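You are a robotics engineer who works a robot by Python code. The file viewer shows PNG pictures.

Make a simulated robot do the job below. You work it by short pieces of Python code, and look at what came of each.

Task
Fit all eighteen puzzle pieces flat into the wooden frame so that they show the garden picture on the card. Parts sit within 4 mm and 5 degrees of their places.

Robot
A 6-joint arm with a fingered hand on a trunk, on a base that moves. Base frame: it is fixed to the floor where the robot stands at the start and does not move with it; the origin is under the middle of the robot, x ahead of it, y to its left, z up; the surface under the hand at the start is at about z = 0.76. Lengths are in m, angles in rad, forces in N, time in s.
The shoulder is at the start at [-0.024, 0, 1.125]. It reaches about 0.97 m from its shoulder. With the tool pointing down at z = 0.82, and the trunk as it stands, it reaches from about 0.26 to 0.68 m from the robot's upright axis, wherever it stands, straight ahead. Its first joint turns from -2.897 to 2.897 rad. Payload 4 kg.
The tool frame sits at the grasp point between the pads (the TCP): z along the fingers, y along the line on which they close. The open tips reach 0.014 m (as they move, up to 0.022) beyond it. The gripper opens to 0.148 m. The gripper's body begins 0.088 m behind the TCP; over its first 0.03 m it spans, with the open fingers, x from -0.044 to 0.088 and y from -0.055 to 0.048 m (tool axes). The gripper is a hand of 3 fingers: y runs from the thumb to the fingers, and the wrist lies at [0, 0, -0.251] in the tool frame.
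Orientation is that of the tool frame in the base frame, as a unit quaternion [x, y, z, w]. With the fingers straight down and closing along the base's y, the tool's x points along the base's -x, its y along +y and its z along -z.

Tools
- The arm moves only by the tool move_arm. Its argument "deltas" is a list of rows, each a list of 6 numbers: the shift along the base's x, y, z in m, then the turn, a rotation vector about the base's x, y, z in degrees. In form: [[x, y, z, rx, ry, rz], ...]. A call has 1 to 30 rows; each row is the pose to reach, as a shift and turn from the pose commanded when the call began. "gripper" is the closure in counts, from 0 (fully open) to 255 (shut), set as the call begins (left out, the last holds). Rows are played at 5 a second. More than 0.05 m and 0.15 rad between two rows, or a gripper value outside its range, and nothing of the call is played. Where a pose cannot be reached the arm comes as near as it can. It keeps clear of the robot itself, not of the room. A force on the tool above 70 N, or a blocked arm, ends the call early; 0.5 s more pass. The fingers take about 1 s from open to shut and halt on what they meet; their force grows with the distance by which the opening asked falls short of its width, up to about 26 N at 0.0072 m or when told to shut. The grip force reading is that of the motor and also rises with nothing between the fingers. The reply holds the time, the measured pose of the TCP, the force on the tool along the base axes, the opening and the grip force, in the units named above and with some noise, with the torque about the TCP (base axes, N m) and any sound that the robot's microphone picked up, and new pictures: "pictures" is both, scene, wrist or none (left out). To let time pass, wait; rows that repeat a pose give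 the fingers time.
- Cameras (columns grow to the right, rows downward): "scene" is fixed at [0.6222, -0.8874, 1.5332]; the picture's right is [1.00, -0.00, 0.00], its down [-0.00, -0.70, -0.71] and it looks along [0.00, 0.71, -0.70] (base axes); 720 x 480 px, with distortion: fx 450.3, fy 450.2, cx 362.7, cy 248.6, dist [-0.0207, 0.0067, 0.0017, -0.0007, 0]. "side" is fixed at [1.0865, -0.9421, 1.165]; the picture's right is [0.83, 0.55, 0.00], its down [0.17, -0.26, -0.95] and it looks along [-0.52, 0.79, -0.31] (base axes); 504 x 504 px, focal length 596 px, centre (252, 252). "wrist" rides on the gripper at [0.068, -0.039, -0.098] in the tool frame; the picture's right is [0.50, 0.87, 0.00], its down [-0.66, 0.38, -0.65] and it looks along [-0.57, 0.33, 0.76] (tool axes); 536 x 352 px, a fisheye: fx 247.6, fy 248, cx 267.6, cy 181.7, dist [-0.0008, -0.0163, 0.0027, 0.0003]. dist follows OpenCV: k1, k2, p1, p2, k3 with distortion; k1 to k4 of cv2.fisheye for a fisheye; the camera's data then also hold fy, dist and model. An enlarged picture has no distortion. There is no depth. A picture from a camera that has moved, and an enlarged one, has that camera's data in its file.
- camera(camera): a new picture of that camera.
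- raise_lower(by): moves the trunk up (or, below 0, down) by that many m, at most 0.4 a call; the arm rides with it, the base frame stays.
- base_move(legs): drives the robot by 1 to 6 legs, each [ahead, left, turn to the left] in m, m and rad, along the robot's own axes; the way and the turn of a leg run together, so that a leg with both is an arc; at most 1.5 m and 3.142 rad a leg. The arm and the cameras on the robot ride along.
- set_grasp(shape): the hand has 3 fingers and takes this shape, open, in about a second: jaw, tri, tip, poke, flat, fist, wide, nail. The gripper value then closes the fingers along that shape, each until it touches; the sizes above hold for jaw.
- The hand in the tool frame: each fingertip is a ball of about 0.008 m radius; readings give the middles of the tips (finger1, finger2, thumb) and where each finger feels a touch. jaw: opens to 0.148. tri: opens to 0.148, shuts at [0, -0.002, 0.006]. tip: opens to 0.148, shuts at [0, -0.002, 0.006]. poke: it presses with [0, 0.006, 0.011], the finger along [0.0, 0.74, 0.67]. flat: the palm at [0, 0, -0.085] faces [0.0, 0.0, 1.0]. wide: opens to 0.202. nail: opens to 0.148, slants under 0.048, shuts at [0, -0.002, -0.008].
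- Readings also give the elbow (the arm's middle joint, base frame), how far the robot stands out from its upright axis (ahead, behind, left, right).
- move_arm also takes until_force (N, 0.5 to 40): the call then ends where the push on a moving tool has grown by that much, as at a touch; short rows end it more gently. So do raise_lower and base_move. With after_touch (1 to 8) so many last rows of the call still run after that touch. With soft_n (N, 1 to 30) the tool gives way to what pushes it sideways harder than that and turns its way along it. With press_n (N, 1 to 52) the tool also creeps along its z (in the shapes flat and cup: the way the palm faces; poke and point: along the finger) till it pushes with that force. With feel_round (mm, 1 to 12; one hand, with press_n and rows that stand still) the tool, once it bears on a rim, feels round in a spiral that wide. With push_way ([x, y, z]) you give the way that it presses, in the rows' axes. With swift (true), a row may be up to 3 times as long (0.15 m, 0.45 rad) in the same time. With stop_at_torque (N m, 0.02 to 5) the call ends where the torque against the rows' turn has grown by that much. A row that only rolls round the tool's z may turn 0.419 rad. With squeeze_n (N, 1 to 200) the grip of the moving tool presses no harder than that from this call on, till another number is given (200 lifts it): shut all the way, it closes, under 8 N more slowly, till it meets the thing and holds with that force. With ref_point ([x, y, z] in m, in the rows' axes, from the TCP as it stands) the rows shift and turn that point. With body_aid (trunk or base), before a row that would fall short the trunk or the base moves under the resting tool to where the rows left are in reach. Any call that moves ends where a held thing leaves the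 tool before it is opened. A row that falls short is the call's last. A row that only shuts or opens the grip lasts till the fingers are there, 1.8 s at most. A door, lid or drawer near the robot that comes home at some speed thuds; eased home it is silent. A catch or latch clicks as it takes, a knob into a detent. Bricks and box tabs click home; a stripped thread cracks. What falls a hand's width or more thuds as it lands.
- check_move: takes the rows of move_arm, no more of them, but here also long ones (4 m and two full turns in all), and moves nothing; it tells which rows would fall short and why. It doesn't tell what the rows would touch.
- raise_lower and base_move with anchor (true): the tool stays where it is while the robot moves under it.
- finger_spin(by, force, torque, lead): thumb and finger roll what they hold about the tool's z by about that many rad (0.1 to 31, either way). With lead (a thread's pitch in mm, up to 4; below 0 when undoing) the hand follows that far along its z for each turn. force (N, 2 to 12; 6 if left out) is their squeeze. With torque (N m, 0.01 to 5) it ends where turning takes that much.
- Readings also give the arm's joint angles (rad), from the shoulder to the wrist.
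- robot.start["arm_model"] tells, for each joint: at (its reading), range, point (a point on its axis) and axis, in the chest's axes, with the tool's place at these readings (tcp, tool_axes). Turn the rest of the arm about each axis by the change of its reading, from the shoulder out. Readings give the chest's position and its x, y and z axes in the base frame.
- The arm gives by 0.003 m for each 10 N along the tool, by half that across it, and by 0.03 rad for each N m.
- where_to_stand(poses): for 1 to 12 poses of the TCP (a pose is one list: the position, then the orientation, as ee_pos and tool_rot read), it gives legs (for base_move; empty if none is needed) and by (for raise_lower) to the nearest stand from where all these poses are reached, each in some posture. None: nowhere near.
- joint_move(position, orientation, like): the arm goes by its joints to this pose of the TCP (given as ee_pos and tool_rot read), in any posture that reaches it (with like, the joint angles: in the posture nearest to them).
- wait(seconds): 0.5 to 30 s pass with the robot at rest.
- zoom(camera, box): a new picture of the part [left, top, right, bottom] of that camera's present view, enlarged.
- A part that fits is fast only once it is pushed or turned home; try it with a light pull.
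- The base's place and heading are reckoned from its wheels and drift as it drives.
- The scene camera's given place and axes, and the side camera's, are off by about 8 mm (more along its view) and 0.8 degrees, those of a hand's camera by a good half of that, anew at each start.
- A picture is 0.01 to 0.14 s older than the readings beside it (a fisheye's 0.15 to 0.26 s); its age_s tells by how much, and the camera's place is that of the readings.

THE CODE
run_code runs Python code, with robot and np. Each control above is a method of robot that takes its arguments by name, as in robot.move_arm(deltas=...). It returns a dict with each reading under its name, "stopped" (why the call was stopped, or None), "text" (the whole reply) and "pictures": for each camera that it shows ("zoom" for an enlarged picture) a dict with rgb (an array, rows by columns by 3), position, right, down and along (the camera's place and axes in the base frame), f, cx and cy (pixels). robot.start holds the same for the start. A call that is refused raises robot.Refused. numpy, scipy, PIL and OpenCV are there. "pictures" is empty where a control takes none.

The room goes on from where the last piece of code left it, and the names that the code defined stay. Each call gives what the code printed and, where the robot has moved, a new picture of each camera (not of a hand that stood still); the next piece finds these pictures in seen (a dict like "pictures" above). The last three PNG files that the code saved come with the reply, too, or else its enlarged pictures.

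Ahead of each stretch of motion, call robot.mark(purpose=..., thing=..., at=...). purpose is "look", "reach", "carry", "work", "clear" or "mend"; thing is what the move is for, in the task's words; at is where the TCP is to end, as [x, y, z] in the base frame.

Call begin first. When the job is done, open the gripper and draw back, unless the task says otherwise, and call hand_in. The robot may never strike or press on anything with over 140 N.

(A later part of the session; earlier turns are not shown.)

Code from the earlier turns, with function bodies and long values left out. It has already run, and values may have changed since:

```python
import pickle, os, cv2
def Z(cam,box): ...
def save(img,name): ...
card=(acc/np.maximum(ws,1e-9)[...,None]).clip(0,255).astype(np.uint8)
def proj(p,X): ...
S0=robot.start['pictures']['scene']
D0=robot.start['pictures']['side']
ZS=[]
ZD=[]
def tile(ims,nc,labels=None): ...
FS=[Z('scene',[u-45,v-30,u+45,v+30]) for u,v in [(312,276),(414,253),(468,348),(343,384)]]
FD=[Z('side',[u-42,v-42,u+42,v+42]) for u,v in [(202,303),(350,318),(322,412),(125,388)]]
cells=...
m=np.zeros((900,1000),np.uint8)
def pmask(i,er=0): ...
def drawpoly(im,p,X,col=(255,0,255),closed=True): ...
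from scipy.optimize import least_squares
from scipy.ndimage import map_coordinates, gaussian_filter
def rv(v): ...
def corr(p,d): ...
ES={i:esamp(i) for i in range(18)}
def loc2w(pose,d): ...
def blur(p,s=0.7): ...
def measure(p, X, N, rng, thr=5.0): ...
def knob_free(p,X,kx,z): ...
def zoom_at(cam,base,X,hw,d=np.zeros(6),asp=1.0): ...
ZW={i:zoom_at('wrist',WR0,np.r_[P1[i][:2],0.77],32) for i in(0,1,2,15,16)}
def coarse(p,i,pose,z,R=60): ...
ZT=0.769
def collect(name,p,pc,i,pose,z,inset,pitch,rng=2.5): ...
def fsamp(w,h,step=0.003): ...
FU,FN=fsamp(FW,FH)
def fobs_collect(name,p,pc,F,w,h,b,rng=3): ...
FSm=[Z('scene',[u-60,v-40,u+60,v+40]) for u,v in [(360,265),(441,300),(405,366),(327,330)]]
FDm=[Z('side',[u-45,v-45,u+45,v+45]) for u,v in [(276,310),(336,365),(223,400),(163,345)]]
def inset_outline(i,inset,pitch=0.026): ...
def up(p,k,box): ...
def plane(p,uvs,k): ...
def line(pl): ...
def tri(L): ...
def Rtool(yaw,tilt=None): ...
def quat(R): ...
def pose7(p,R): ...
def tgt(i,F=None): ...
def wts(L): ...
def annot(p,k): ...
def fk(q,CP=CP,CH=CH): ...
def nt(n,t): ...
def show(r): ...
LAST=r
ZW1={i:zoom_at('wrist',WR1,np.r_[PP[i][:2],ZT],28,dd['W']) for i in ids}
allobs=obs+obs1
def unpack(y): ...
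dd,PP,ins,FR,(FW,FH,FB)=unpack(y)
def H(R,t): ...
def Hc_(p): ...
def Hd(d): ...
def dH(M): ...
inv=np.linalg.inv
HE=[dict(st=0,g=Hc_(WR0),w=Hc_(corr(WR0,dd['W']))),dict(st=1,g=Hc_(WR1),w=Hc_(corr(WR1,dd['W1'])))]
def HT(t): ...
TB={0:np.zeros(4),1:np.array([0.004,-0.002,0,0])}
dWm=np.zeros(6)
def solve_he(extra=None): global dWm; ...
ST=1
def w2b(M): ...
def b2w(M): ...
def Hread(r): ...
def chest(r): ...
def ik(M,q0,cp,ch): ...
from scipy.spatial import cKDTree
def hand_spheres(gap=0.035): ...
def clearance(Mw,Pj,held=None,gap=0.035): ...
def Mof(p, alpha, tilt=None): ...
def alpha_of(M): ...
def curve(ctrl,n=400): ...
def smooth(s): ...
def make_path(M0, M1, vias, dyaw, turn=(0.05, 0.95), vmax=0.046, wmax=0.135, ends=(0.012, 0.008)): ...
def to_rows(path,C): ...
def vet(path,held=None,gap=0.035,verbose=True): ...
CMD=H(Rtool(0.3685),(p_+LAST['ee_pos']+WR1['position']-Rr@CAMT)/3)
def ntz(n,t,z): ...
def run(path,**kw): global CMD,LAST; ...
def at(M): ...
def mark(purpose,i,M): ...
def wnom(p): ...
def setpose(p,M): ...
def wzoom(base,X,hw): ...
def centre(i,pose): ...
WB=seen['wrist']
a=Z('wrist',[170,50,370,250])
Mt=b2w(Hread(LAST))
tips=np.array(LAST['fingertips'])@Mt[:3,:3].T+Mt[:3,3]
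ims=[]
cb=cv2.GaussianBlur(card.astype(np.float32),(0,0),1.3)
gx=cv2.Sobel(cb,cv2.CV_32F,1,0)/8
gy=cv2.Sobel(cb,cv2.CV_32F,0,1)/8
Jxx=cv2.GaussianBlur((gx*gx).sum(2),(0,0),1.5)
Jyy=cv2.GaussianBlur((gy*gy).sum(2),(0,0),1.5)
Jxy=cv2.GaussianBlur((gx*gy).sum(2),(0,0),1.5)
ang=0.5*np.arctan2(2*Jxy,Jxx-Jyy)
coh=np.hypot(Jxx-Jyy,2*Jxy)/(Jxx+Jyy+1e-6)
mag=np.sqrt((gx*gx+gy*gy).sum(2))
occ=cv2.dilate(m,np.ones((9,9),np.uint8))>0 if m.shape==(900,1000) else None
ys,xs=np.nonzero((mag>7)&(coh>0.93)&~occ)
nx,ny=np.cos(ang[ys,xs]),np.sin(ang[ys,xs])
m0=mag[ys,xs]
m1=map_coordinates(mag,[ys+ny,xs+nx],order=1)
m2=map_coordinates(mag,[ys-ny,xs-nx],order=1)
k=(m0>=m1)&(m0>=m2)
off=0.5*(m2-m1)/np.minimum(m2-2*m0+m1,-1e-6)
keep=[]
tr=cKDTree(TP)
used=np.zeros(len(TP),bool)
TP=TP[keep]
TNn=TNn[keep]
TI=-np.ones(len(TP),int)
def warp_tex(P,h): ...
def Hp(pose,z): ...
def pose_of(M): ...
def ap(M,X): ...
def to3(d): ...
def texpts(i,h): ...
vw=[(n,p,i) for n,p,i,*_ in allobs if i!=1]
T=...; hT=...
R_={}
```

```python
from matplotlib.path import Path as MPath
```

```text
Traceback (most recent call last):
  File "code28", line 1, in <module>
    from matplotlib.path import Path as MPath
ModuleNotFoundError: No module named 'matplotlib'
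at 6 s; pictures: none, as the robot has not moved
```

```python
def finger_caps(Mt,gap):
    caps=[]
    for a in np.radians([30,150,270]):
        J=[(0.038,-0.088),(0.043+gap*0.27,-0.043),(0.023+gap*0.42,-0.013),(gap/2+0.0105,0.006)]
        P=ap(Mt,np.array([[r*np.cos(a),r*np.sin(a),z] for r,z in J]))
        caps+=[(P[k],P[k+1],0.0135 if k<2 else 0.0125) for k in range(3)]
    return caps
def body_caps(Mt):
    P=ap(Mt,np.array([[0,0,-0.115],[0,0,-0.135],[0,0,-0.26],[0.04,-0.023,-0.112],[0.078,-0.045,-0.108]]))
    return [(P[0],P[0]+1e-4,0.056),(P[1],P[2],0.045),(P[3],P[4],0.022)]
def blocked(c,X,caps):
    out=np.zeros(len(X),bool);u=c-X;a=(u*u).sum(1)
    for A,B,r in caps:
        v=B-A;w=X-A;b=u@v;cc=v@v;d=(u*w).sum(1);e=w@v
        t=np.clip((a*e-b*d)/np.maximum(a*cc-b*b,1e-15),0,1);s=np.clip((b*t-d)/a,0,1);t=np.clip((b*s+e)/cc,0,1)
        out|=np.linalg.norm(w+u*s[:,None]-t[:,None]*v,axis=1)<r
    return out
def in_piece(i,L,mar):
    c0=np.array(cells[i][0]);o=np.zeros(len(L),bool)
    for c in cells[i]:
        d=(np.array(c)-c0)*0.026;o|=(np.abs(L[:,0]-d[0])<0.013+mar)&(np.abs(L[:,1]+d[1])<0.013+mar)
    return o
def behind_piece(c,X,i,M):
    Mi=inv(M);cl=ap(Mi,c[None])[0];L=ap(Mi,X);o=np.zeros(len(X),bool)
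    for z in(0,-0.0033,-0.0067,-0.010):
        t=(z-L[:,2])/(cl[2]-L[:,2]);o|=(L[:,2]<z-0.0015)&in_piece(i,L+(cl-L)*t[:,None],0.001)
    return o
def knobcap(M): P=ap(M,np.array([[0,0,0.002],[0,0,0.0145]]));return (P[0],P[1],0.0075)
OBJ={i:Hp(PP[i],ZT) for i in range(18)};OBJ['F']=Hp(FR,FR[3])
CAM={'S':Hc_(S0)@Hd(dd['S']),'D':Hc_(D0)@Hd(dd['D']),'W':HE[0]['w'],'W1':HE[1]['w']}
GP=dict(h=hT.copy(),far=0.0005,near=0.0005,nz=-0.0003,w=FW,hh=FH,b=FB)
def model(o,kind,g):
    if kind=='tex': return texpts(o,g['h'])
    if o=='F':
        e=2*g['b']*(kind=='out');n=to3(FN);return to3(FU*[g['w']+e,g['hh']+e]),np.c_[-n[:,1],n[:,0],n[:,2]]
    U,N=ES[o];n=to3(N);L=to3(U*0.026-N*g[kind]);L[:,2]=g['nz'] if kind=='near' else 0
    return L,np.c_[-n[:,1],n[:,0],n[:,2]]
def observe(ck,p,o,kind,rng,caps=(),cams=None,objs=None):
    cams=cams or CAM;objs=objs or OBJ;pc=setpose(p,cams[ck]);M=objs[o];L,Tg=model(o,kind,GP);X=ap(M,L);Tw=Tg@M[:3,:3].T;c=pc['position']
    q=proj(pc,X);h,w=p['rgb'].shape[:2]
    k=((X-c)@pc['along']>0.03)&(q[:,0]>rng+4)&(q[:,0]<w-rng-5)&(q[:,1]>rng+4)&(q[:,1]<h-rng-5)
    if kind in('far','near'):
        s=(np.c_[Tw[:,1],-Tw[:,0],Tw[:,2]]*(c-X)).sum(1)/np.linalg.norm(c-X,axis=1);k&=(s<-0.08) if kind=='far' else (s>0.15)
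    idx=np.nonzero(k)[0]
    if len(idx)<3:return None
    Xi=X[idx];ctr=Xi.mean(0);near=[j for j in objs if j!='F' and np.linalg.norm(objs[j][:2,3]-ctr[:2])<(0.4 if o=='F' else 0.2)]
    b=blocked(c,Xi,list(caps)+[knobcap(objs[j]) for j in near])
    for j in near:
        if j!=o and objs[j][2,3]>M[2,3]+0.001: b|=behind_piece(c,Xi,j,objs[j])
    idx=idx[~b]
    if len(idx)<3:return None
    blur(p);pc['b']=p['b'];q,n,ok=measure(pc,X[idx],Tw[idx],rng,thr=4 if o=='F' else 5)
    if ok.sum()<3:return None
    return dict(ck=ck,p=p,o=o,kind=kind,idx=idx[ok],q=q[ok],n=n[ok],L=L[idx[ok]])
WK={'tex':1.0,'far':0.35,'near':0.15,'in':0.6,'out':0.6}
def resid(ob,C,M,L=None):
    p=ob['p'];Y=ap(inv(C)@M,ob['L'] if L is None else L)
    return ((np.c_[Y[:,0]/Y[:,2]*p['f']+p['cx'],Y[:,1]/Y[:,2]*p['f']+p['cy']]-ob['q'])*ob['n']).sum(1)
def solve(O,fc=(),fo={},fs=0.4,glob=False,prior=None):
    # fc: free cameras; fo: {object: list of free local dofs}
    sl={};n=0
    for k in fc: sl['c',k]=np.arange(n,n+6);n+=6
    for k in fo: sl['o',k]=np.arange(n,n+len(fo[k]));n+=len(fo[k])
    gk=['far','near','nz','w','hh','b'];ng=14 if glob else 0
    def state(y):
        C=dict(CAM);M=dict(OBJ);g=GP
        for k in fc:C[k]=CAM[k]@Hd(y[sl['c',k]])
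        for k in fo:d=np.zeros(6);d[fo[k]]=y[sl['o',k]];M[k]=OBJ[k]@Hd(d)
        if glob:
            g=dict(GP);g['h']=GP['h']+y[n:n+8]/0.026
            for j,k in enumerate(gk):g[k]=GP[k]+y[n+8+j]
        return C,M,g
    def f(y):
        C,M,g=state(y)
        r=[resid(ob,C[ob['ck']],M[ob['o']],model(ob['o'],ob['kind'],g)[0][ob['idx']] if glob else None)*WK[ob['kind']]*ob.get('w',1) for ob in O]
        return np.concatenate(r+[y*5]+([prior(C,M)] if prior else []))
    s=least_squares(f,np.zeros(n+ng),loss='cauchy',f_scale=fs,x_scale=1e-3,max_nfev=12)
    C,M,g=state(s.x);CAM.update(C);OBJ.update(M);GP.update(g);return s
def kinds(o,rng,outline=True): return ['in','out'] if o=='F' else ['tex']+(['far','near'] if outline else [])
def gather(V,rng,outline=True):
    O=[]
    for ck,p,os_,caps in V:
        for o in os_:
            for kd in kinds(o,rng,outline):
                ob=observe(ck,p,o,kd,rng,caps)
                if ob:O.append(ob)
    return O
def overlay(ck,p,O,k=2):
    im=cv2.resize(p['rgb'],None,fx=k,fy=k,interpolation=cv2.INTER_CUBIC)
    for ob in O:
        if ob['p'] is p:
            e=resid(ob,CAM[ck],OBJ[ob['o']]);q=(ob['q']+ob['n']*e[:,None]+.5)*k-.5
            for a,b in zip(q,e): cv2.circle(im,(int(round(a[0])),int(round(a[1]))),1,(255,0,255) if abs(b)<0.8 else (255,255,255),-1)
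    return im
# the close wrist view
CAM['W2']=HT(TB[ST])@Hc_(WB)@Hd(dWm);caps=finger_caps(b2w(Hread(LAST)),0.0273)
Z2={i:wzoom(WB,np.r_[centre(i,PP[i]),ZT],hw) for i,hw in((3,75),(2,65),(5,35),(7,35))}
for i,p in Z2.items():
    x,mv=coarse(setpose(p,CAM['W2']),i,PP[i],ZT);print(i,(x[:2]-PP[i][:2])*1000,mv)
V2=[('W2',p,[i],caps) for i,p in Z2.items()]
for rng in(14,9,5,3,2):
    O=gather(V2,rng);s=solve(O,fc=['W2'],fs=rng/4);print(rng,np.median(np.abs(s.fun)),s.x)
save(tile([overlay('W2',p,O,1) for p in Z2.values()],2,list(Z2)),'a.png')
```

```text
3 [ 1.3342 -7.748 ] 0.9511652588844299
2 [ 0.5382 -5.5153] 0.9618495106697083
5 [-0.9596 -7.1435] 0.8734079599380493
7 [ 0.6836 -6.0177] 0.9422961473464966
14 1.2438200729951356 [-0.0027  0.0039 -0.0034  0.0118  0.0151  0.0278]
9 0.521929557230701 [ 0.0009  0.0022 -0.0019  0.0065  0.0007  0.0112]
5 0.3869156979869817 [ 0.001   0.0002 -0.0001  0.0005 -0.003  -0.0001]
3 0.31512728101582443 [ 0.0005  0.0002 -0.0001  0.0005 -0.0013 -0.0001]
2 0.24381346758425088 [-0.0001  0.0001 -0.0002  0.0001  0.0009  0.0006]
at 6 s; pictures: a.png
```

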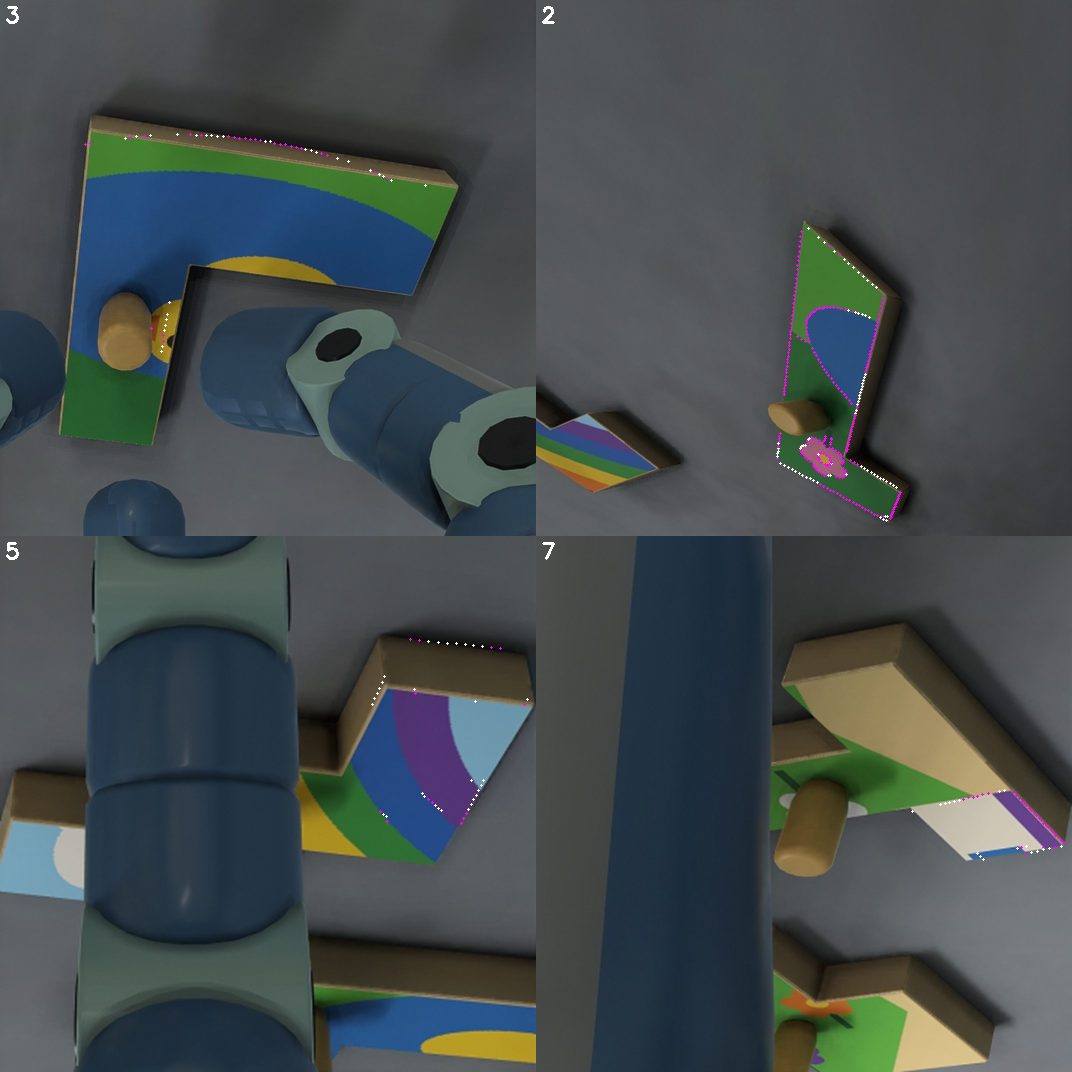

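```python
def samp(im,P): return cv2.remap(im,P[:,0:1].astype(np.float32),P[:,1:2].astype(np.float32),cv2.INTER_LINEAR)[:,0]
TCa=samp(cb,TP+4*TNn);TCb=samp(cb,TP-4*TNn)   # colours on the +n and -n side
def measure2(p,X,Tw,rng,dcol=None,thr=5.0):
    im=p['b'];Nw=np.c_[Tw[:,1],-Tw[:,0],Tw[:,2]]
    q=proj(p,X);t=proj(p,X+Tw*1e-4)-q;t/=np.linalg.norm(t,axis=1)[:,None];n=np.c_[t[:,1],-t[:,0]]
    n*=np.sign(((proj(p,X+Nw*1e-4)-q)*n).sum(1))[:,None]
    s=np.arange(-rng-1,rng+1.01,0.25);prof=0
    for o in(-0.8,0,0.8):
        Q=q[:,None]+s[None,:,None]*n[:,None]+o*t[:,None]
        prof=prof+cv2.remap(im,Q[...,0].astype(np.float32),Q[...,1].astype(np.float32),cv2.INTER_CUBIC)/3
    gv=prof[:,4:]-prof[:,:-4];g=np.linalg.norm(gv,axis=2);s2=s[2:-2];sc=g
    if dcol is not None:
        cs=(gv*(dcol/np.linalg.norm(dcol,axis=1)[:,None])[:,None]).sum(2)/(g+1e-6);sc=np.minimum(g,25)*np.clip((cs-0.8)/0.2,0,1)
    gw=sc*np.exp(-0.5*(s2/rng)**2)[None]
    pk=np.zeros_like(g,bool);pk[:,1:-1]=(g[:,1:-1]>=g[:,:-2])&(g[:,1:-1]>=g[:,2:])&(g[:,1:-1]>thr)
    k=np.argmax(gw*pk,1).clip(1,len(s2)-2);a=np.arange(len(k))
    y0,y1,y2=g[a,k-1],g[a,k],g[a,k+1];off=s2[k]+0.25*np.clip(0.5*(y0-y2)/np.minimum(y0-2*y1+y2,-1e-6),-1,1)
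    return q+off[:,None]*n,n,pk[a,k]&(gw[a,k]>0.5)
def observe(ck,p,o,kind,rng,caps=()):
    cams=CAM;objs=OBJ;blur(p);pc=setpose(p,cams[ck]);M=objs[o];L,Tg=model(o,kind,GP);X=ap(M,L);Tw=Tg@M[:3,:3].T;c=pc['position']
    q=proj(pc,X);h,w=p['rgb'].shape[:2]
    k=((X-c)@pc['along']>0.02)&(q[:,0]>rng+4)&(q[:,0]<w-rng-5)&(q[:,1]>rng+4)&(q[:,1]<h-rng-5)
    if kind in('far','near'):
        s=(np.c_[Tw[:,1],-Tw[:,0],Tw[:,2]]*(c-X)).sum(1)/np.linalg.norm(c-X,axis=1);k&=(s<-0.08) if kind=='far' else (s>0.15)
    idx=np.nonzero(k)[0]
    if len(idx)<3:return None
    Xi=X[idx];ctr=Xi.mean(0);near=[j for j in objs if j!='F' and np.linalg.norm(objs[j][:2,3]-ctr[:2])<(0.4 if o=='F' else 0.2)]
    b=blocked(c,Xi,list(caps)+[knobcap(objs[j]) for j in near])
    for j in near:
        if j!=o and objs[j][2,3]>M[2,3]+0.001: b|=behind_piece(c,Xi,j,objs[j])
    idx=idx[~b]
    if len(idx)<3:return None
    q,n,ok=measure2(pc,X[idx],Tw[idx],rng,(TCa-TCb)[TI==o][idx] if kind=='tex' else None,thr=3.5)
    if ok.sum()<3:return None
    return dict(ck=ck,p=p,o=o,kind=kind,idx=idx[ok],q=q[ok],n=n[ok],L=L[idx[ok]],tot=len(idx))
CAM['W2']=HT(TB[ST])@Hc_(WB)@Hd(dWm);CAM['W2'][:3,3]-=[0.001,-0.007,0]
for rng in(20,12,6,3,2):
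    O=gather(V2,rng,outline=rng<7);s=solve(O,fc=['W2'],fs=rng/4,prior=None);print(rng,np.median(np.abs(s.fun)),s.x,len(s.fun))
save(tile([overlay('W2',p,O,1) for p in Z2.values()],2,list(Z2)),'a.png')
```

```text
20 0.25436583197721796 [-0.0021 -0.0001  0.0004 -0.0023  0.0076 -0.0048] 384
12 0.22492905301192687 [ 0.     -0.0001  0.     -0.0002  0.     -0.    ] 385
6 0.1959953832489491 [-0.0001  0.0001 -0.0001  0.0002  0.0007  0.0005] 876
3 0.1858568598565106 [-0.      0.     -0.      0.      0.0001  0.    ] 871
2 0.1764415719187978 [-0.     -0.     -0.     -0.0001  0.0001 -0.    ] 871
at 6 s; pictures: a.png
```

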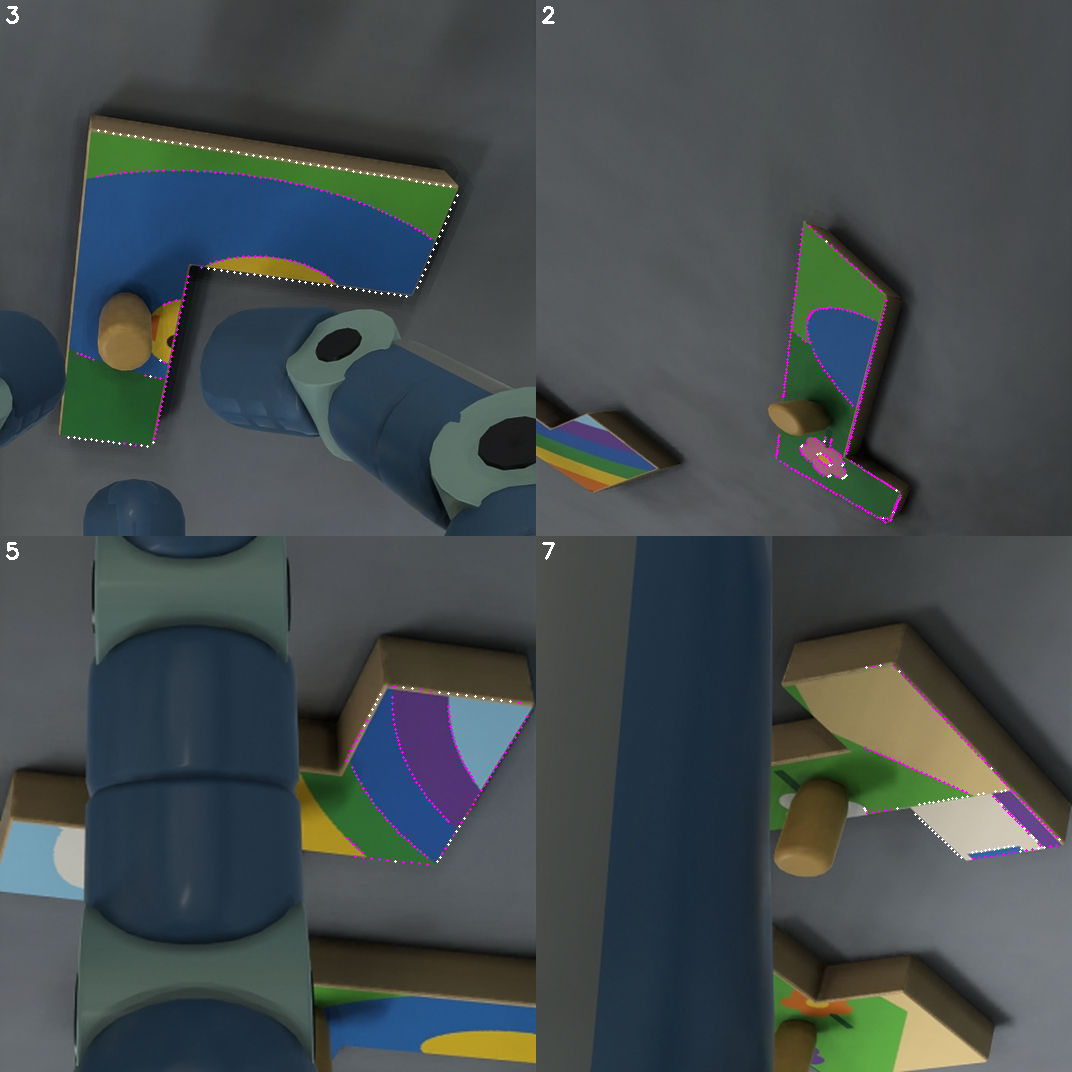

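```python
import time
M0w=H(np.diag([-1.,1,-1]),robot.start['ee_pos'])
VA=[('S',ZS[i],[i],()) for i in range(18)]+[('D',ZD[i],[i],()) for i in range(2,18)]+[('W',ZW[i],[i],()) for i in(0,2,15,16)]+[('W1',ZW1[i],[i],()) for i in ZW1]+V2
VA+=[('S',p,['F'],()) for p in FS+FSm]+[('D',p,['F'],()) for p in FD+FDm]
ref={k:OBJ[k].copy() for k in OBJ}
def gauge(C,M):
    d=np.array([dH(M[i]@inv(ref[i]))[5] for i in range(18)]);t=np.array([M[i][:2,3]-ref[i][:2,3] for i in range(18)])
    return np.r_[t.mean(0)*3000,d.mean()*3000]
t0=time.time()
for rng in(3,2):
    O=gather(VA,rng)
    fo={i:[0,1,5] for i in range(18)};fo['F']=[0,1,2,5]
    s=solve(O,fc=['S','D','W','W1','W2'],fo=fo,glob=True,fs=0.3,prior=gauge);print(time.time()-t0,np.median(np.abs(s.fun)),len(s.fun))
print(GP,GP['h']*26);print(pose_of(OBJ['F']),OBJ['F'][2,3])
for ck in CAM:
    print(ck,[(kd,np.median(np.abs(np.concatenate([resid(o,CAM[ck],OBJ[o['o']],model(o['o'],kd,GP)[0][o['idx']]) for o in O if o['ck']==ck and o['kind']==kd]))).round(2)) for kd in WK if any(o['ck']==ck and o['kind']==kd for o in O)])
HE[0]['w']=CAM['W'];HE[1]['w']=CAM['W1'];HE.append(dict(st=1,g=Hc_(WB),w=CAM['W2']))
solve_he();print(dWm,TB);print(np.array([h['e'] for h in HE]))
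```

```text
36.73431849479675 0.09370461618491732 16428
67.50272989273071 0.07862770469052544 16414
{'h': array([-0.0291,  0.0055, -0.0086, -0.0252, -0.0186, -0.0037,  0.0026,  0.0247]), 'far': np.float64(0.0006700367378290671), 'near': np.float64(0.0006527479444226653), 'nz': np.float64(-0.0006591535976979016), 'w': np.float64(0.2615549822111806), 'hh': np.float64(0.23547445346046836), 'b': np.float64(0.01783274957054193)} [-0.7555  0.1429 -0.2231 -0.6557 -0.4824 -0.0972  0.0671  0.6431]
[ 0.6576 -0.3046  0.2989] 0.7767433677283392
S [('tex', np.float64(0.08)), ('far', np.float64(0.16)), ('near', np.float64(0.56)), ('in', np.float64(0.16)), ('out', np.float64(0.15))]
D [('tex', np.float64(0.09)), ('far', np.float64(0.14)), ('near', np.float64(0.22)), ('in', np.float64(0.29)), ('out', np.float64(0.22))]
W [('tex', np.float64(0.06)), ('far', np.float64(0.3)), ('near', np.float64(0.5))]
W1 [('tex', np.float64(0.09)), ('far', np.float64(0.17)), ('near', np.float64(0.66))]
W2 [('tex', np.float64(0.09)), ('far', np.float64(0.29)), ('near', np.float64(0.84))]
[-0.0005 -0.0018 -0.0034 -0.0059  0.0059  0.0064] {0: array([0.0016, 0.0016, 0.0013, 0.0006]), 1: array([ 0.0024,  0.0014,  0.0009, -0.001 ])}
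[[-0.     -0.0001  0.0001 -0.0006  0.0004  0.0003]
 [ 0.     -0.0001  0.0002 -0.0001  0.0039 -0.0028]
 [-0.      0.0002 -0.0002  0.0014 -0.0049  0.0018]]
at 6 s; pictures: none, as the robot has not moved
```

```python
c30,s30=np.cos(np.radians(30)),0.5;el=np.arctan2(0.6546,0.756)
MN=H(np.c_[[s30,c30,0],[-np.cos(el)*c30,np.cos(el)*s30,-np.sin(el)],[-np.sin(el)*c30,np.sin(el)*s30,np.cos(el)]],[0.0679,-0.0392,-0.098]);print(MN)
def mount(): return MN@Hd(dWm)
Mt=CAM['W2']@inv(mount());print('tool by wrist cam',Mt[:3,3],'by reading',b2w(Hread(LAST))[:3,3],'cmd',b2w(CMD)[:3,3],'knob',OBJ[3][:3,3])
print('tilt',np.degrees(dH(inv(b2w(CMD))@Mt)[3:]))
print('knob in tool',ap(inv(Mt),OBJ[3][None,:3,3]))
# knuckle discs seen from the wrist camera: symmetric about the plane through the tool's axis
a=Z('wrist',[110,110,430,260]);save(cv2.resize(a['rgb'],None,fx=2,fy=2),'a.png');ZK=a
ims=[]
for cam,base,n in(('scene',S0,'S'),('side',D0,'D')):
    q=proj(setpose(base,CAM[n]),Mt[:3,3]-[0,0,-0.02])[0];p=Z(cam,[q[0]-42,q[1]-42,q[0]+42,q[1]+42]) if n=='D' else Z(cam,[q[0]-60,q[1]-40,q[0]+60,q[1]+40])
    pc=up(setpose(p,CAM[n]),2,[0,0,p['rgb'].shape[1],p['rgb'].shape[0]]);im=pc['rgb'].copy()
    for t in ap(Mt,np.array(LAST['fingertips'])):
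        q=proj(pc,t)[0];rad=pc['f']*0.008/((t-pc['position'])@pc['along']);cv2.circle(im,(int(q[0]),int(q[1])),int(rad),(255,0,255),1)
    drawpoly(im,pc,ap(Mt,np.array([[0,0,0.05],[0,0,-0.26]])),(255,255,0),False);ims.append(im)
save(ims[0],'b.png');save(ims[1],'c.png')
```

```text
[[ 0.5    -0.6547 -0.5669  0.0679]
 [ 0.866   0.378   0.3273 -0.0392]
 [ 0.     -0.6546  0.756  -0.098 ]
 [ 0.      0.      0.      1.    ]]
tool by wrist cam [0.5474 0.4489 0.8256] by reading [0.5476 0.4491 0.8259] cmd [0.5465 0.4485 0.8251] knob [0.5469 0.4454 0.769 ]
tilt [ 0.196  -0.0858 -0.0825]
knob in tool [[-0.0034 -0.0004  0.0566]]
at 6 s; pictures: a.png, b.png, c.png
```

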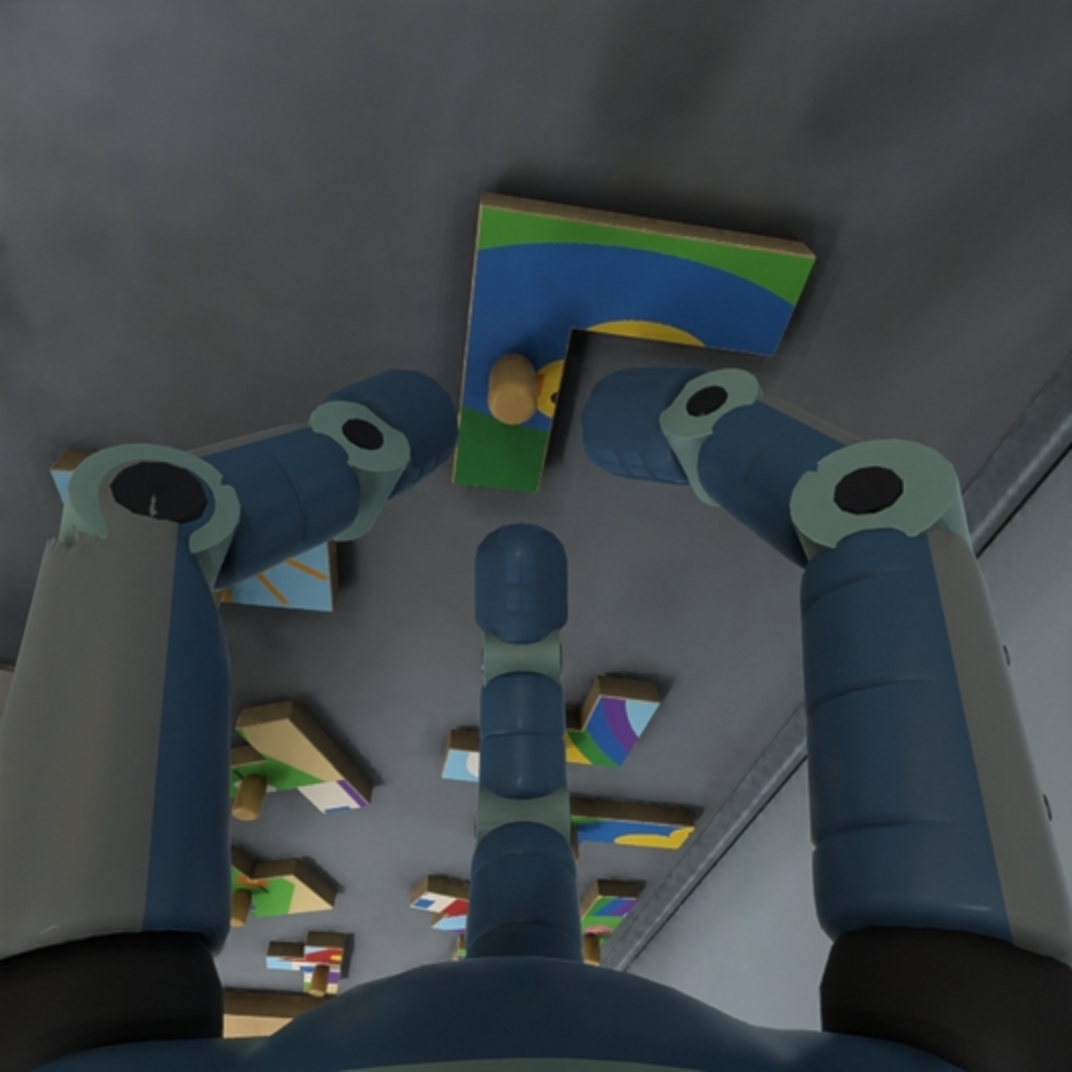

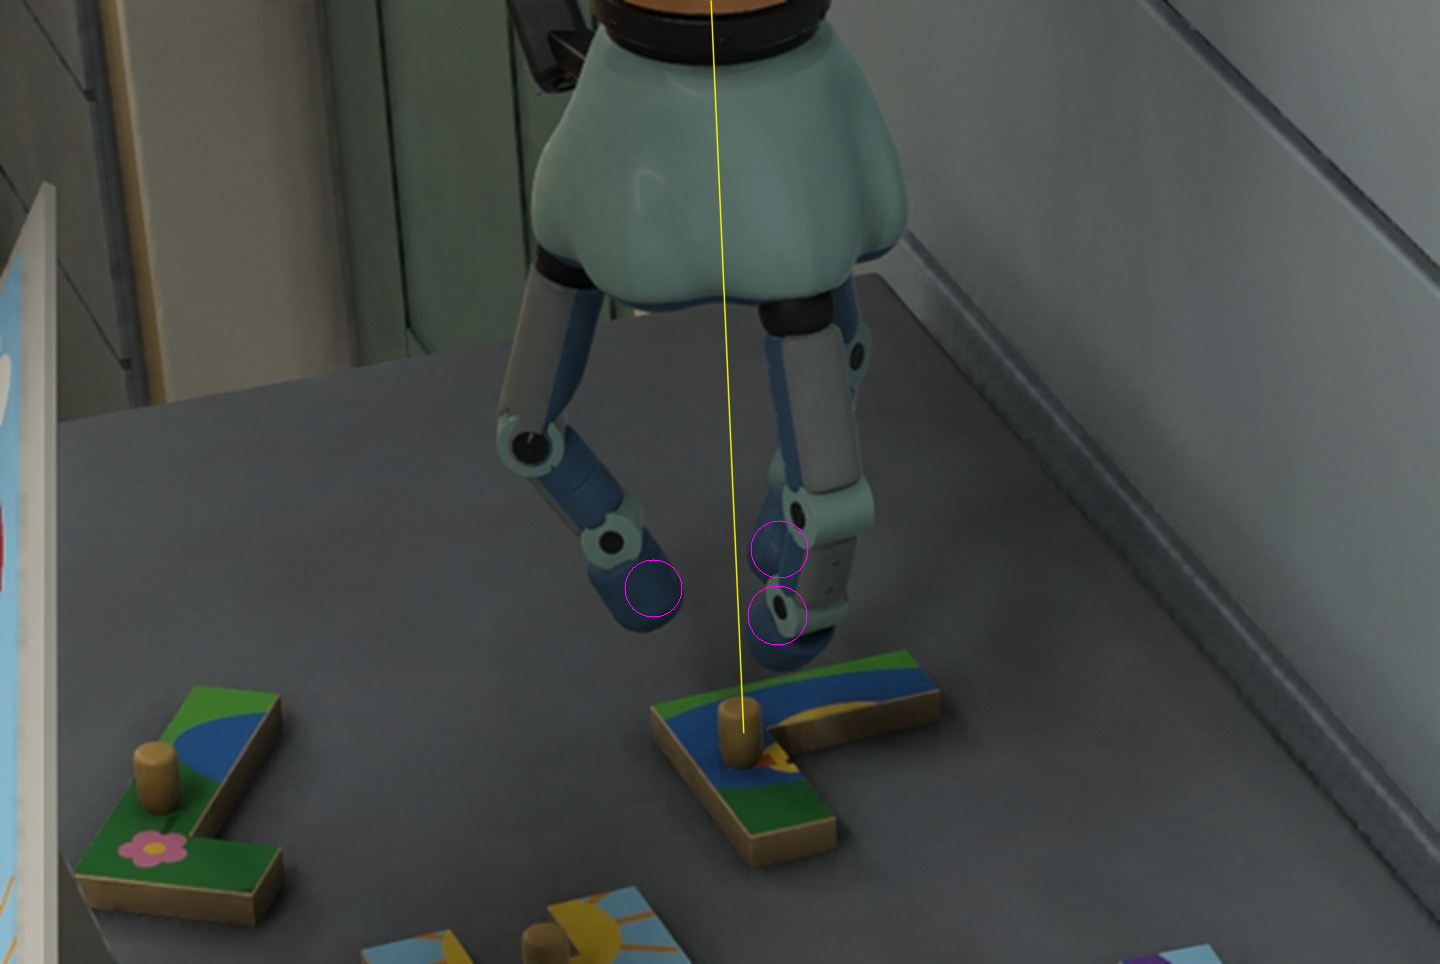

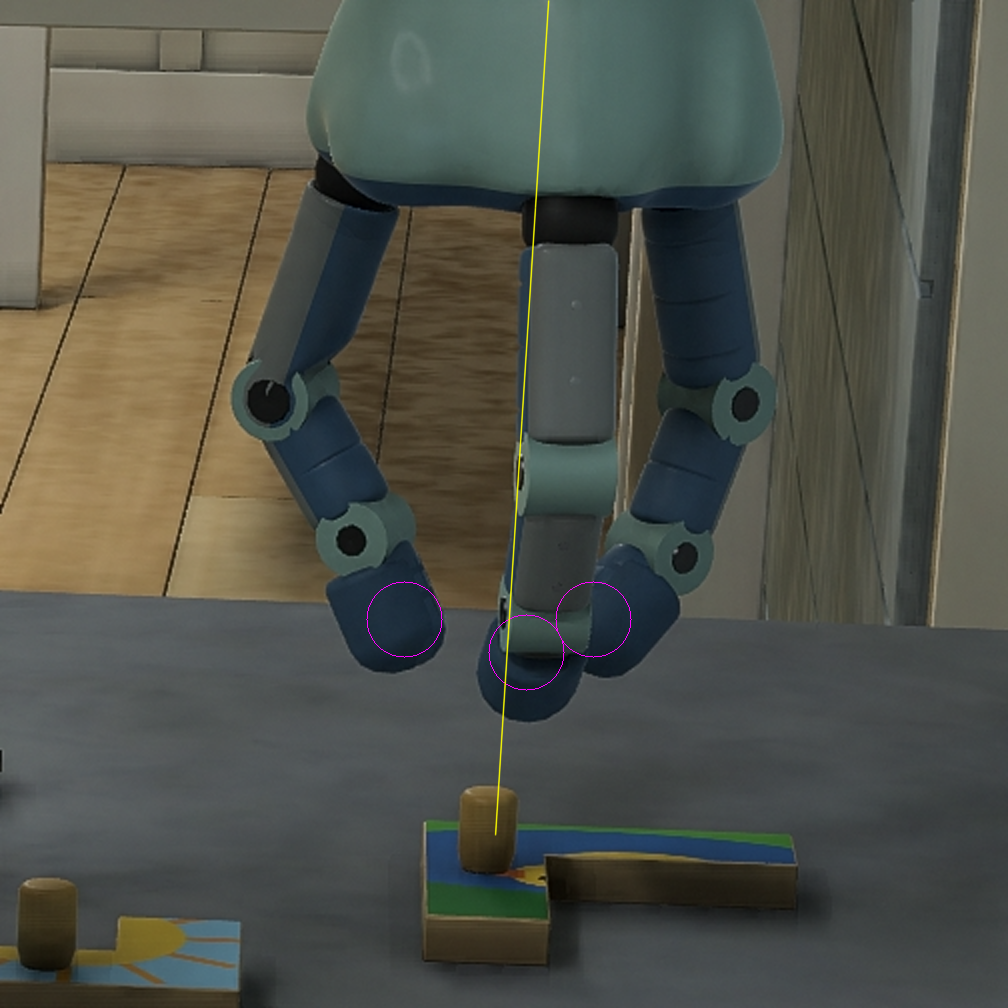

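```python
def shift(M,d): N=M.copy();N[:3,3]+=d;return N
def pic_now(): return robot.camera(camera='wrist')['pictures']['wrist']
C=b2w(CMD);err=OBJ[3][:2,3]-Mt[:2,3];dz=C[2,3]-Mt[2,3]
zs=[0.815,0.805,0.797,0.793]+list(np.arange(0.7918,0.7805,-0.0012))
path=[shift(C,np.r_[err*min(1,(k+1)/2),z+dz-C[2,3]]) for k,z in enumerate(zs)];path.append(shift(path[-1],[0,0,0.001]))
mark('reach',3,shift(path[-1],[0,0,0.005]))
r=run(path,gripper=216,until_force=2.0,after_touch=1);print(r['text'])
```

```text
t 10.6 stopped None read-cmd mm [-0.3 -0.6  4.7] deg [-0.08  0.24 -0.13] F [-0.2, -1.1, 0.9] gap 0.0217 grip 0.0 trunk [-0.275, 0.042]
clock: 10.6
ee_pos: [0.5429, 0.4435, 0.7853]
tool_rot: [0.7, 0.715, -0.002, -0.001]
ft_force: [-0.2, -1.1, 0.9]
wrist_torque: [0.02, -0.04, -0.02]
finger_gap: 0.0217
grip_force: 0.0
shape: jaw
fingertips: [[0.0162, 0.0087, 0.006], [-0.0166, 0.009, 0.0058], [0.0006, -0.0192, 0.0057]]
touch: [-, [-0.0143, 0.0113, 0.0167], -]
joint angles: [-0.548, 1.22, 0.0, 0.763, -0.079, 1.051, 0.93]
elbow: [0.3572, 0.1889, 1.1763]
joints allow a turn about the tool's z of: [2.094, -3.84]
a touch in row 13; it went on from row 15
trunk travel left (down, up): [-0.275, 0.042]
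robot x, y, heading: [0.1504, -0.0967, 0.369]
stands out: [0.621, 0.278, 0.469, 0.26]
chest position: [0.0978, -0.1164, 1.1292]
chest axes: [[0.9245, 0.3576, -0.1322], [-0.3608, 0.9327, 0.0], [0.1233, 0.0477, 0.9912]]
at 11 s; pictures: scene, wrist, side
```

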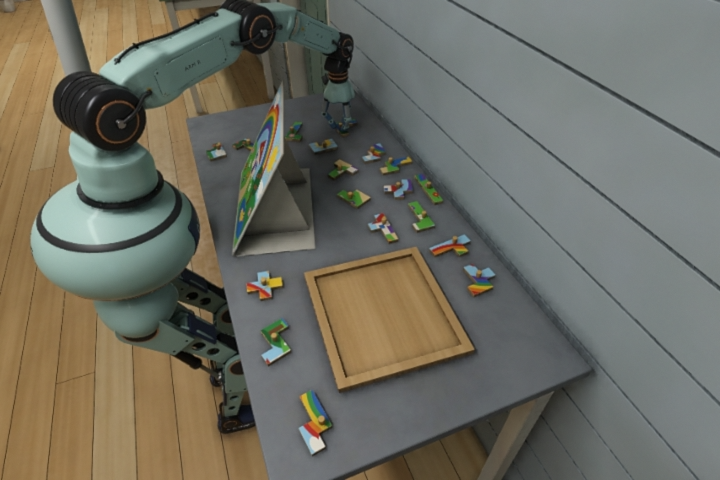

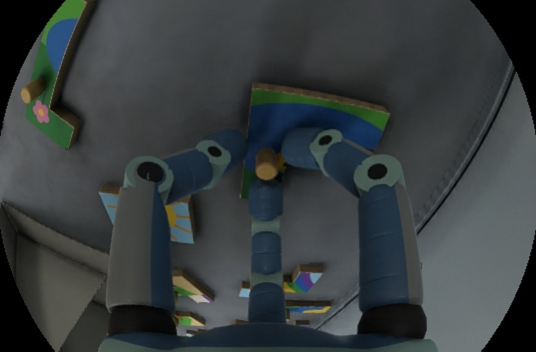

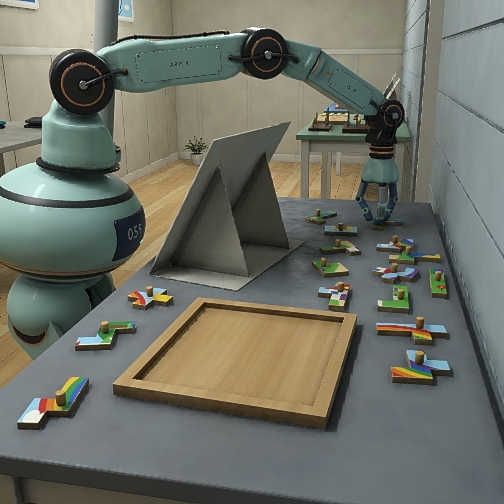

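```python
NW=[2]
def wrist_views(base,items,ck,gap):
    Mt=CAM[ck]@inv(mount());caps=finger_caps(Mt,gap);V=[]
    for o,X,hw in items:
        q=proj(setpose(base,CAM[ck]),X)[0]
        if not(-20<q[0]<556 and -20<q[1]<330):continue
        u=np.clip(q[0],hw,536-hw);v=np.clip(q[1],hw,352-hw)
        p=Z('wrist',[round(u-hw),round(v-hw),round(u+hw),round(v+hw)]);V.append((ck,p,o,caps))
    return V
def new_wrist():
    base=pic_now();NW[0]+=1;ck='W%d'%NW[0];CAM[ck]=HT(TB[ST])@Hc_(base)@Hd(dWm);return base,ck
def mid(i,M=None):
    o=inset_outline(i,0);return ap(OBJ[i] if M is None else M,to3((o.max(0)+o.min(0))[None]/2))[0]
def track(V,fc=(),fo={},rngs=(24,12,6,3,2),prior=None,verbose=True):
    for rng in rngs:
        O=gather(V,rng,outline=rng<4);s=solve(O,fc=fc,fo=fo,fs=max(0.3,rng/5),prior=prior)
    if verbose: print('fit',np.median(np.abs(s.fun)).round(2),len(s.fun))
    return O
base,ck=new_wrist();V=wrist_views(base,[([3],mid(3),85),([2],mid(2),70),([4],mid(4),55)],ck,0.0217)
O=track(V,fc=[ck]);save(tile([overlay(ck,v[1],O,1) for v in V],3),'a.png')
Mt=CAM[ck]@inv(mount());print('tool',Mt[:3,3],'read',b2w(Hread(LAST))[:3,3],'knob in tool',ap(inv(Mt),OBJ[3][None,:3,3]))
HE.append(dict(st=1,g=Hc_(base),w=CAM[ck]))
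CMD[2,3]=0.7847
path=[shift(b2w(CMD),[0,0,0.0012])]
r=run(path,gripper=255,squeeze_n=12);print(r['text'])
```

```text
fit 0.07 507
tool [0.547  0.4454 0.7869] read [0.5458 0.4443 0.7862] knob in tool [[ 0.0001 -0.      0.0179]]
t 11.2 stopped None read-cmd mm [-0.2  0.1  1.8] deg [-0.08  0.24 -0.13] F [1.0, 0.2, 0.3] gap 0.0075 grip 1.7 trunk [-0.275, 0.042]
clock: 11.2
ee_pos: [0.543, 0.4442, 0.7877]
tool_rot: [0.7, 0.715, -0.002, -0.001]
ft_force: [1.0, 0.2, 0.3]
wrist_torque: [0.0, 0.03, -0.02]
finger_gap: 0.0075
grip_force: 1.7
shape: jaw
fingertips: [[0.0124, 0.0064, 0.0053], [-0.011, 0.0057, 0.0056], [0.0002, -0.0125, 0.0056]]
touch: [[0.0054, 0.0038, 0.0068], [-0.005, 0.0027, 0.007], [-0.0006, -0.0044, 0.0059]]
joint angles: [-0.548, 1.218, 0.0, 0.764, -0.079, 1.052, 0.93]
elbow: [0.3558, 0.1875, 1.1794]
joints allow a turn about the tool's z of: [2.094, -3.84]
trunk travel left (down, up): [-0.275, 0.042]
robot x, y, heading: [0.1504, -0.0967, 0.369]
stands out: [0.621, 0.278, 0.469, 0.26]
chest position: [0.0978, -0.1164, 1.1292]
chest axes: [[0.9245, 0.3576, -0.1322], [-0.3608, 0.9326, 0.0], [0.1233, 0.0477, 0.9912]]
at 11 s; pictures: scene, wrist, side, a.png
```

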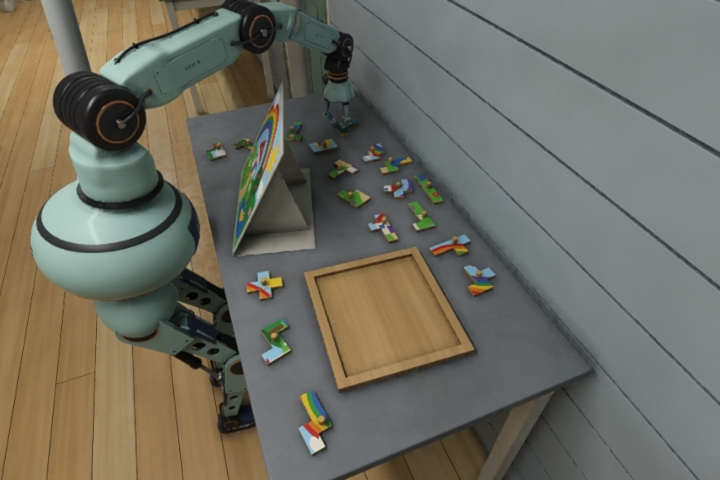

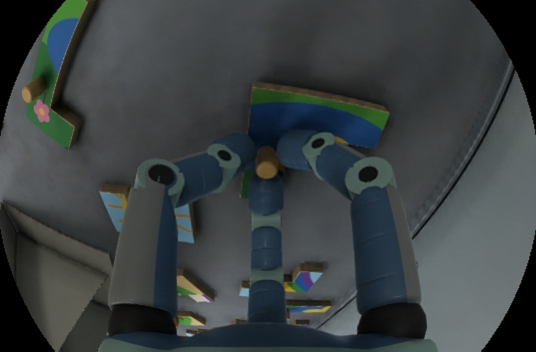

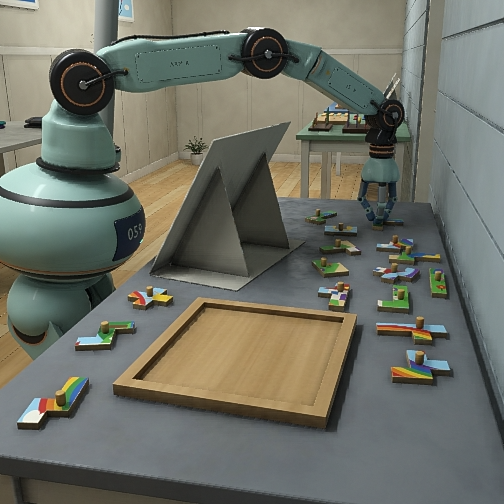

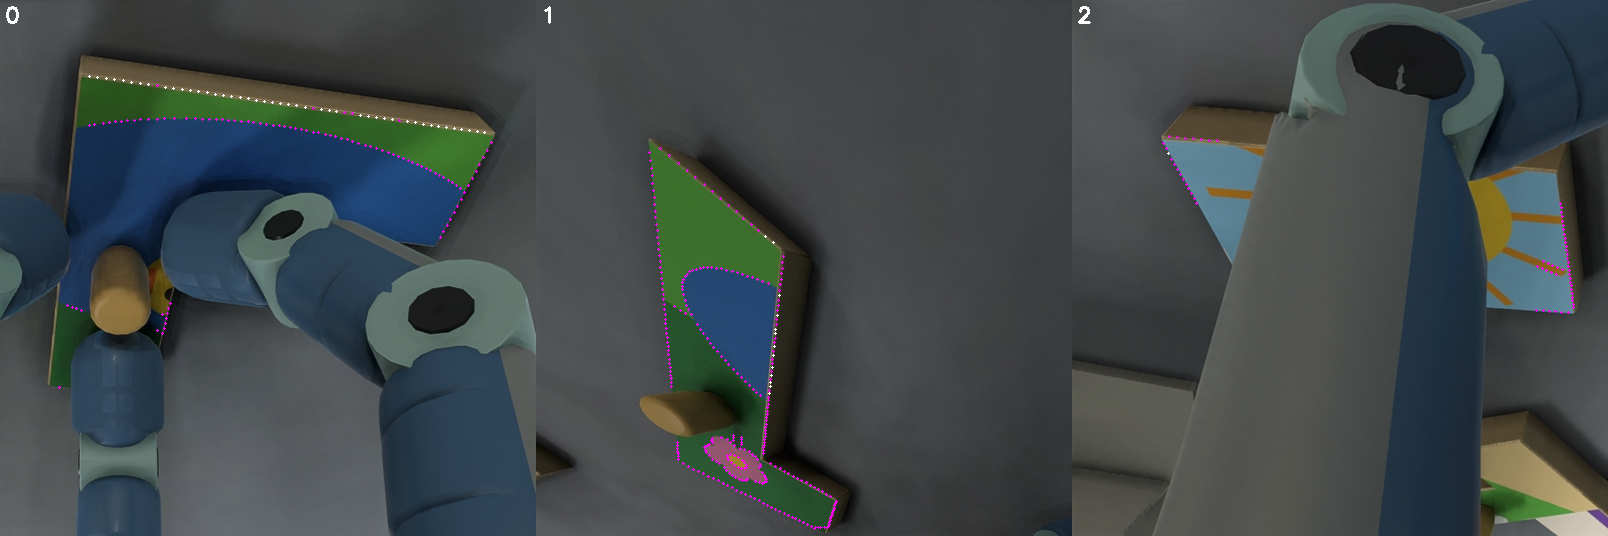

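```python
def fixed_views(X,objs,Mt,gap,which='SD',hwS=60,hwD=42):
    V=[];caps=finger_caps(Mt,gap)+body_caps(Mt)
    for n in which:
        base=S0 if n=='S' else D0;q=proj(setpose(base,CAM[n]),X)[0]
        if n=='S': u=np.clip(q[0],hwS,720-hwS);v=np.clip(q[1],hwS*2/3,480-hwS*2/3);p=Z('scene',[round(u-hwS),round(v-hwS*2/3),round(u+hwS),round(v+hwS*2/3)])
        else: u=np.clip(q[0],hwD,504-hwD);v=np.clip(q[1],hwD,504-hwD);p=Z('side',[round(u-hwD),round(v-hwD),round(u+hwD),round(v+hwD)])
        V.append((n,p,objs,caps))
    return V
base,ck=new_wrist();V=wrist_views(base,[([3],mid(3),85),([2],mid(2),70),([4],mid(4),55)],ck,0.010)
O=track(V,fc=[ck],rngs=(20,10,5));Mt=CAM[ck]@inv(mount());V+=fixed_views(mid(3),[3],Mt,0.010)
old=OBJ[3].copy();O=track(V,fc=[ck],fo={3:range(6)},rngs=(8,4,2))
print('piece moved',dH(inv(old)@OBJ[3])*1000);Mt=CAM[ck]@inv(mount());HP=inv(Mt)@OBJ[3];print('tool',Mt[:3,3],'piece in tool',HP[:3,3],np.degrees(HP[:2,2]))
save(overlay(ck,V[0][1],O,2),'a.png');save(overlay('D',V[-1][1],O,2),'b.png')
HE.append(dict(st=1,g=Hc_(base),w=CAM[ck]));solve_he();print(dWm,TB);print(np.array([h['e'] for h in HE]))
```

```text
fit 0.09 206
fit 0.08 794
piece moved [ 0.1478 -0.0308  0.0021  1.7995  1.6173  2.8875]
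tool [0.5469 0.4453 0.7877] piece in tool [ 0.0001 -0.      0.0187] [-0.0209 -0.3277]
[-0.0002 -0.0017 -0.0034 -0.0058  0.0061  0.0065] {0: array([0.0017, 0.0013, 0.0013, 0.0006]), 1: array([ 0.0026,  0.0013,  0.0011, -0.0013])}
[[-0.     -0.0001  0.0001 -0.0005  0.0006  0.0005]
 [ 0.      0.0001 -0.     -0.0001  0.0039 -0.0025]
 [ 0.0004  0.0007 -0.0001  0.0014 -0.0049  0.0022]
 [-0.0002 -0.0005  0.0002 -0.0006  0.0004 -0.0015]
 [-0.0002 -0.0003  0.      0.0004 -0.0006  0.0006]]
at 11 s; pictures: a.png, b.png
```

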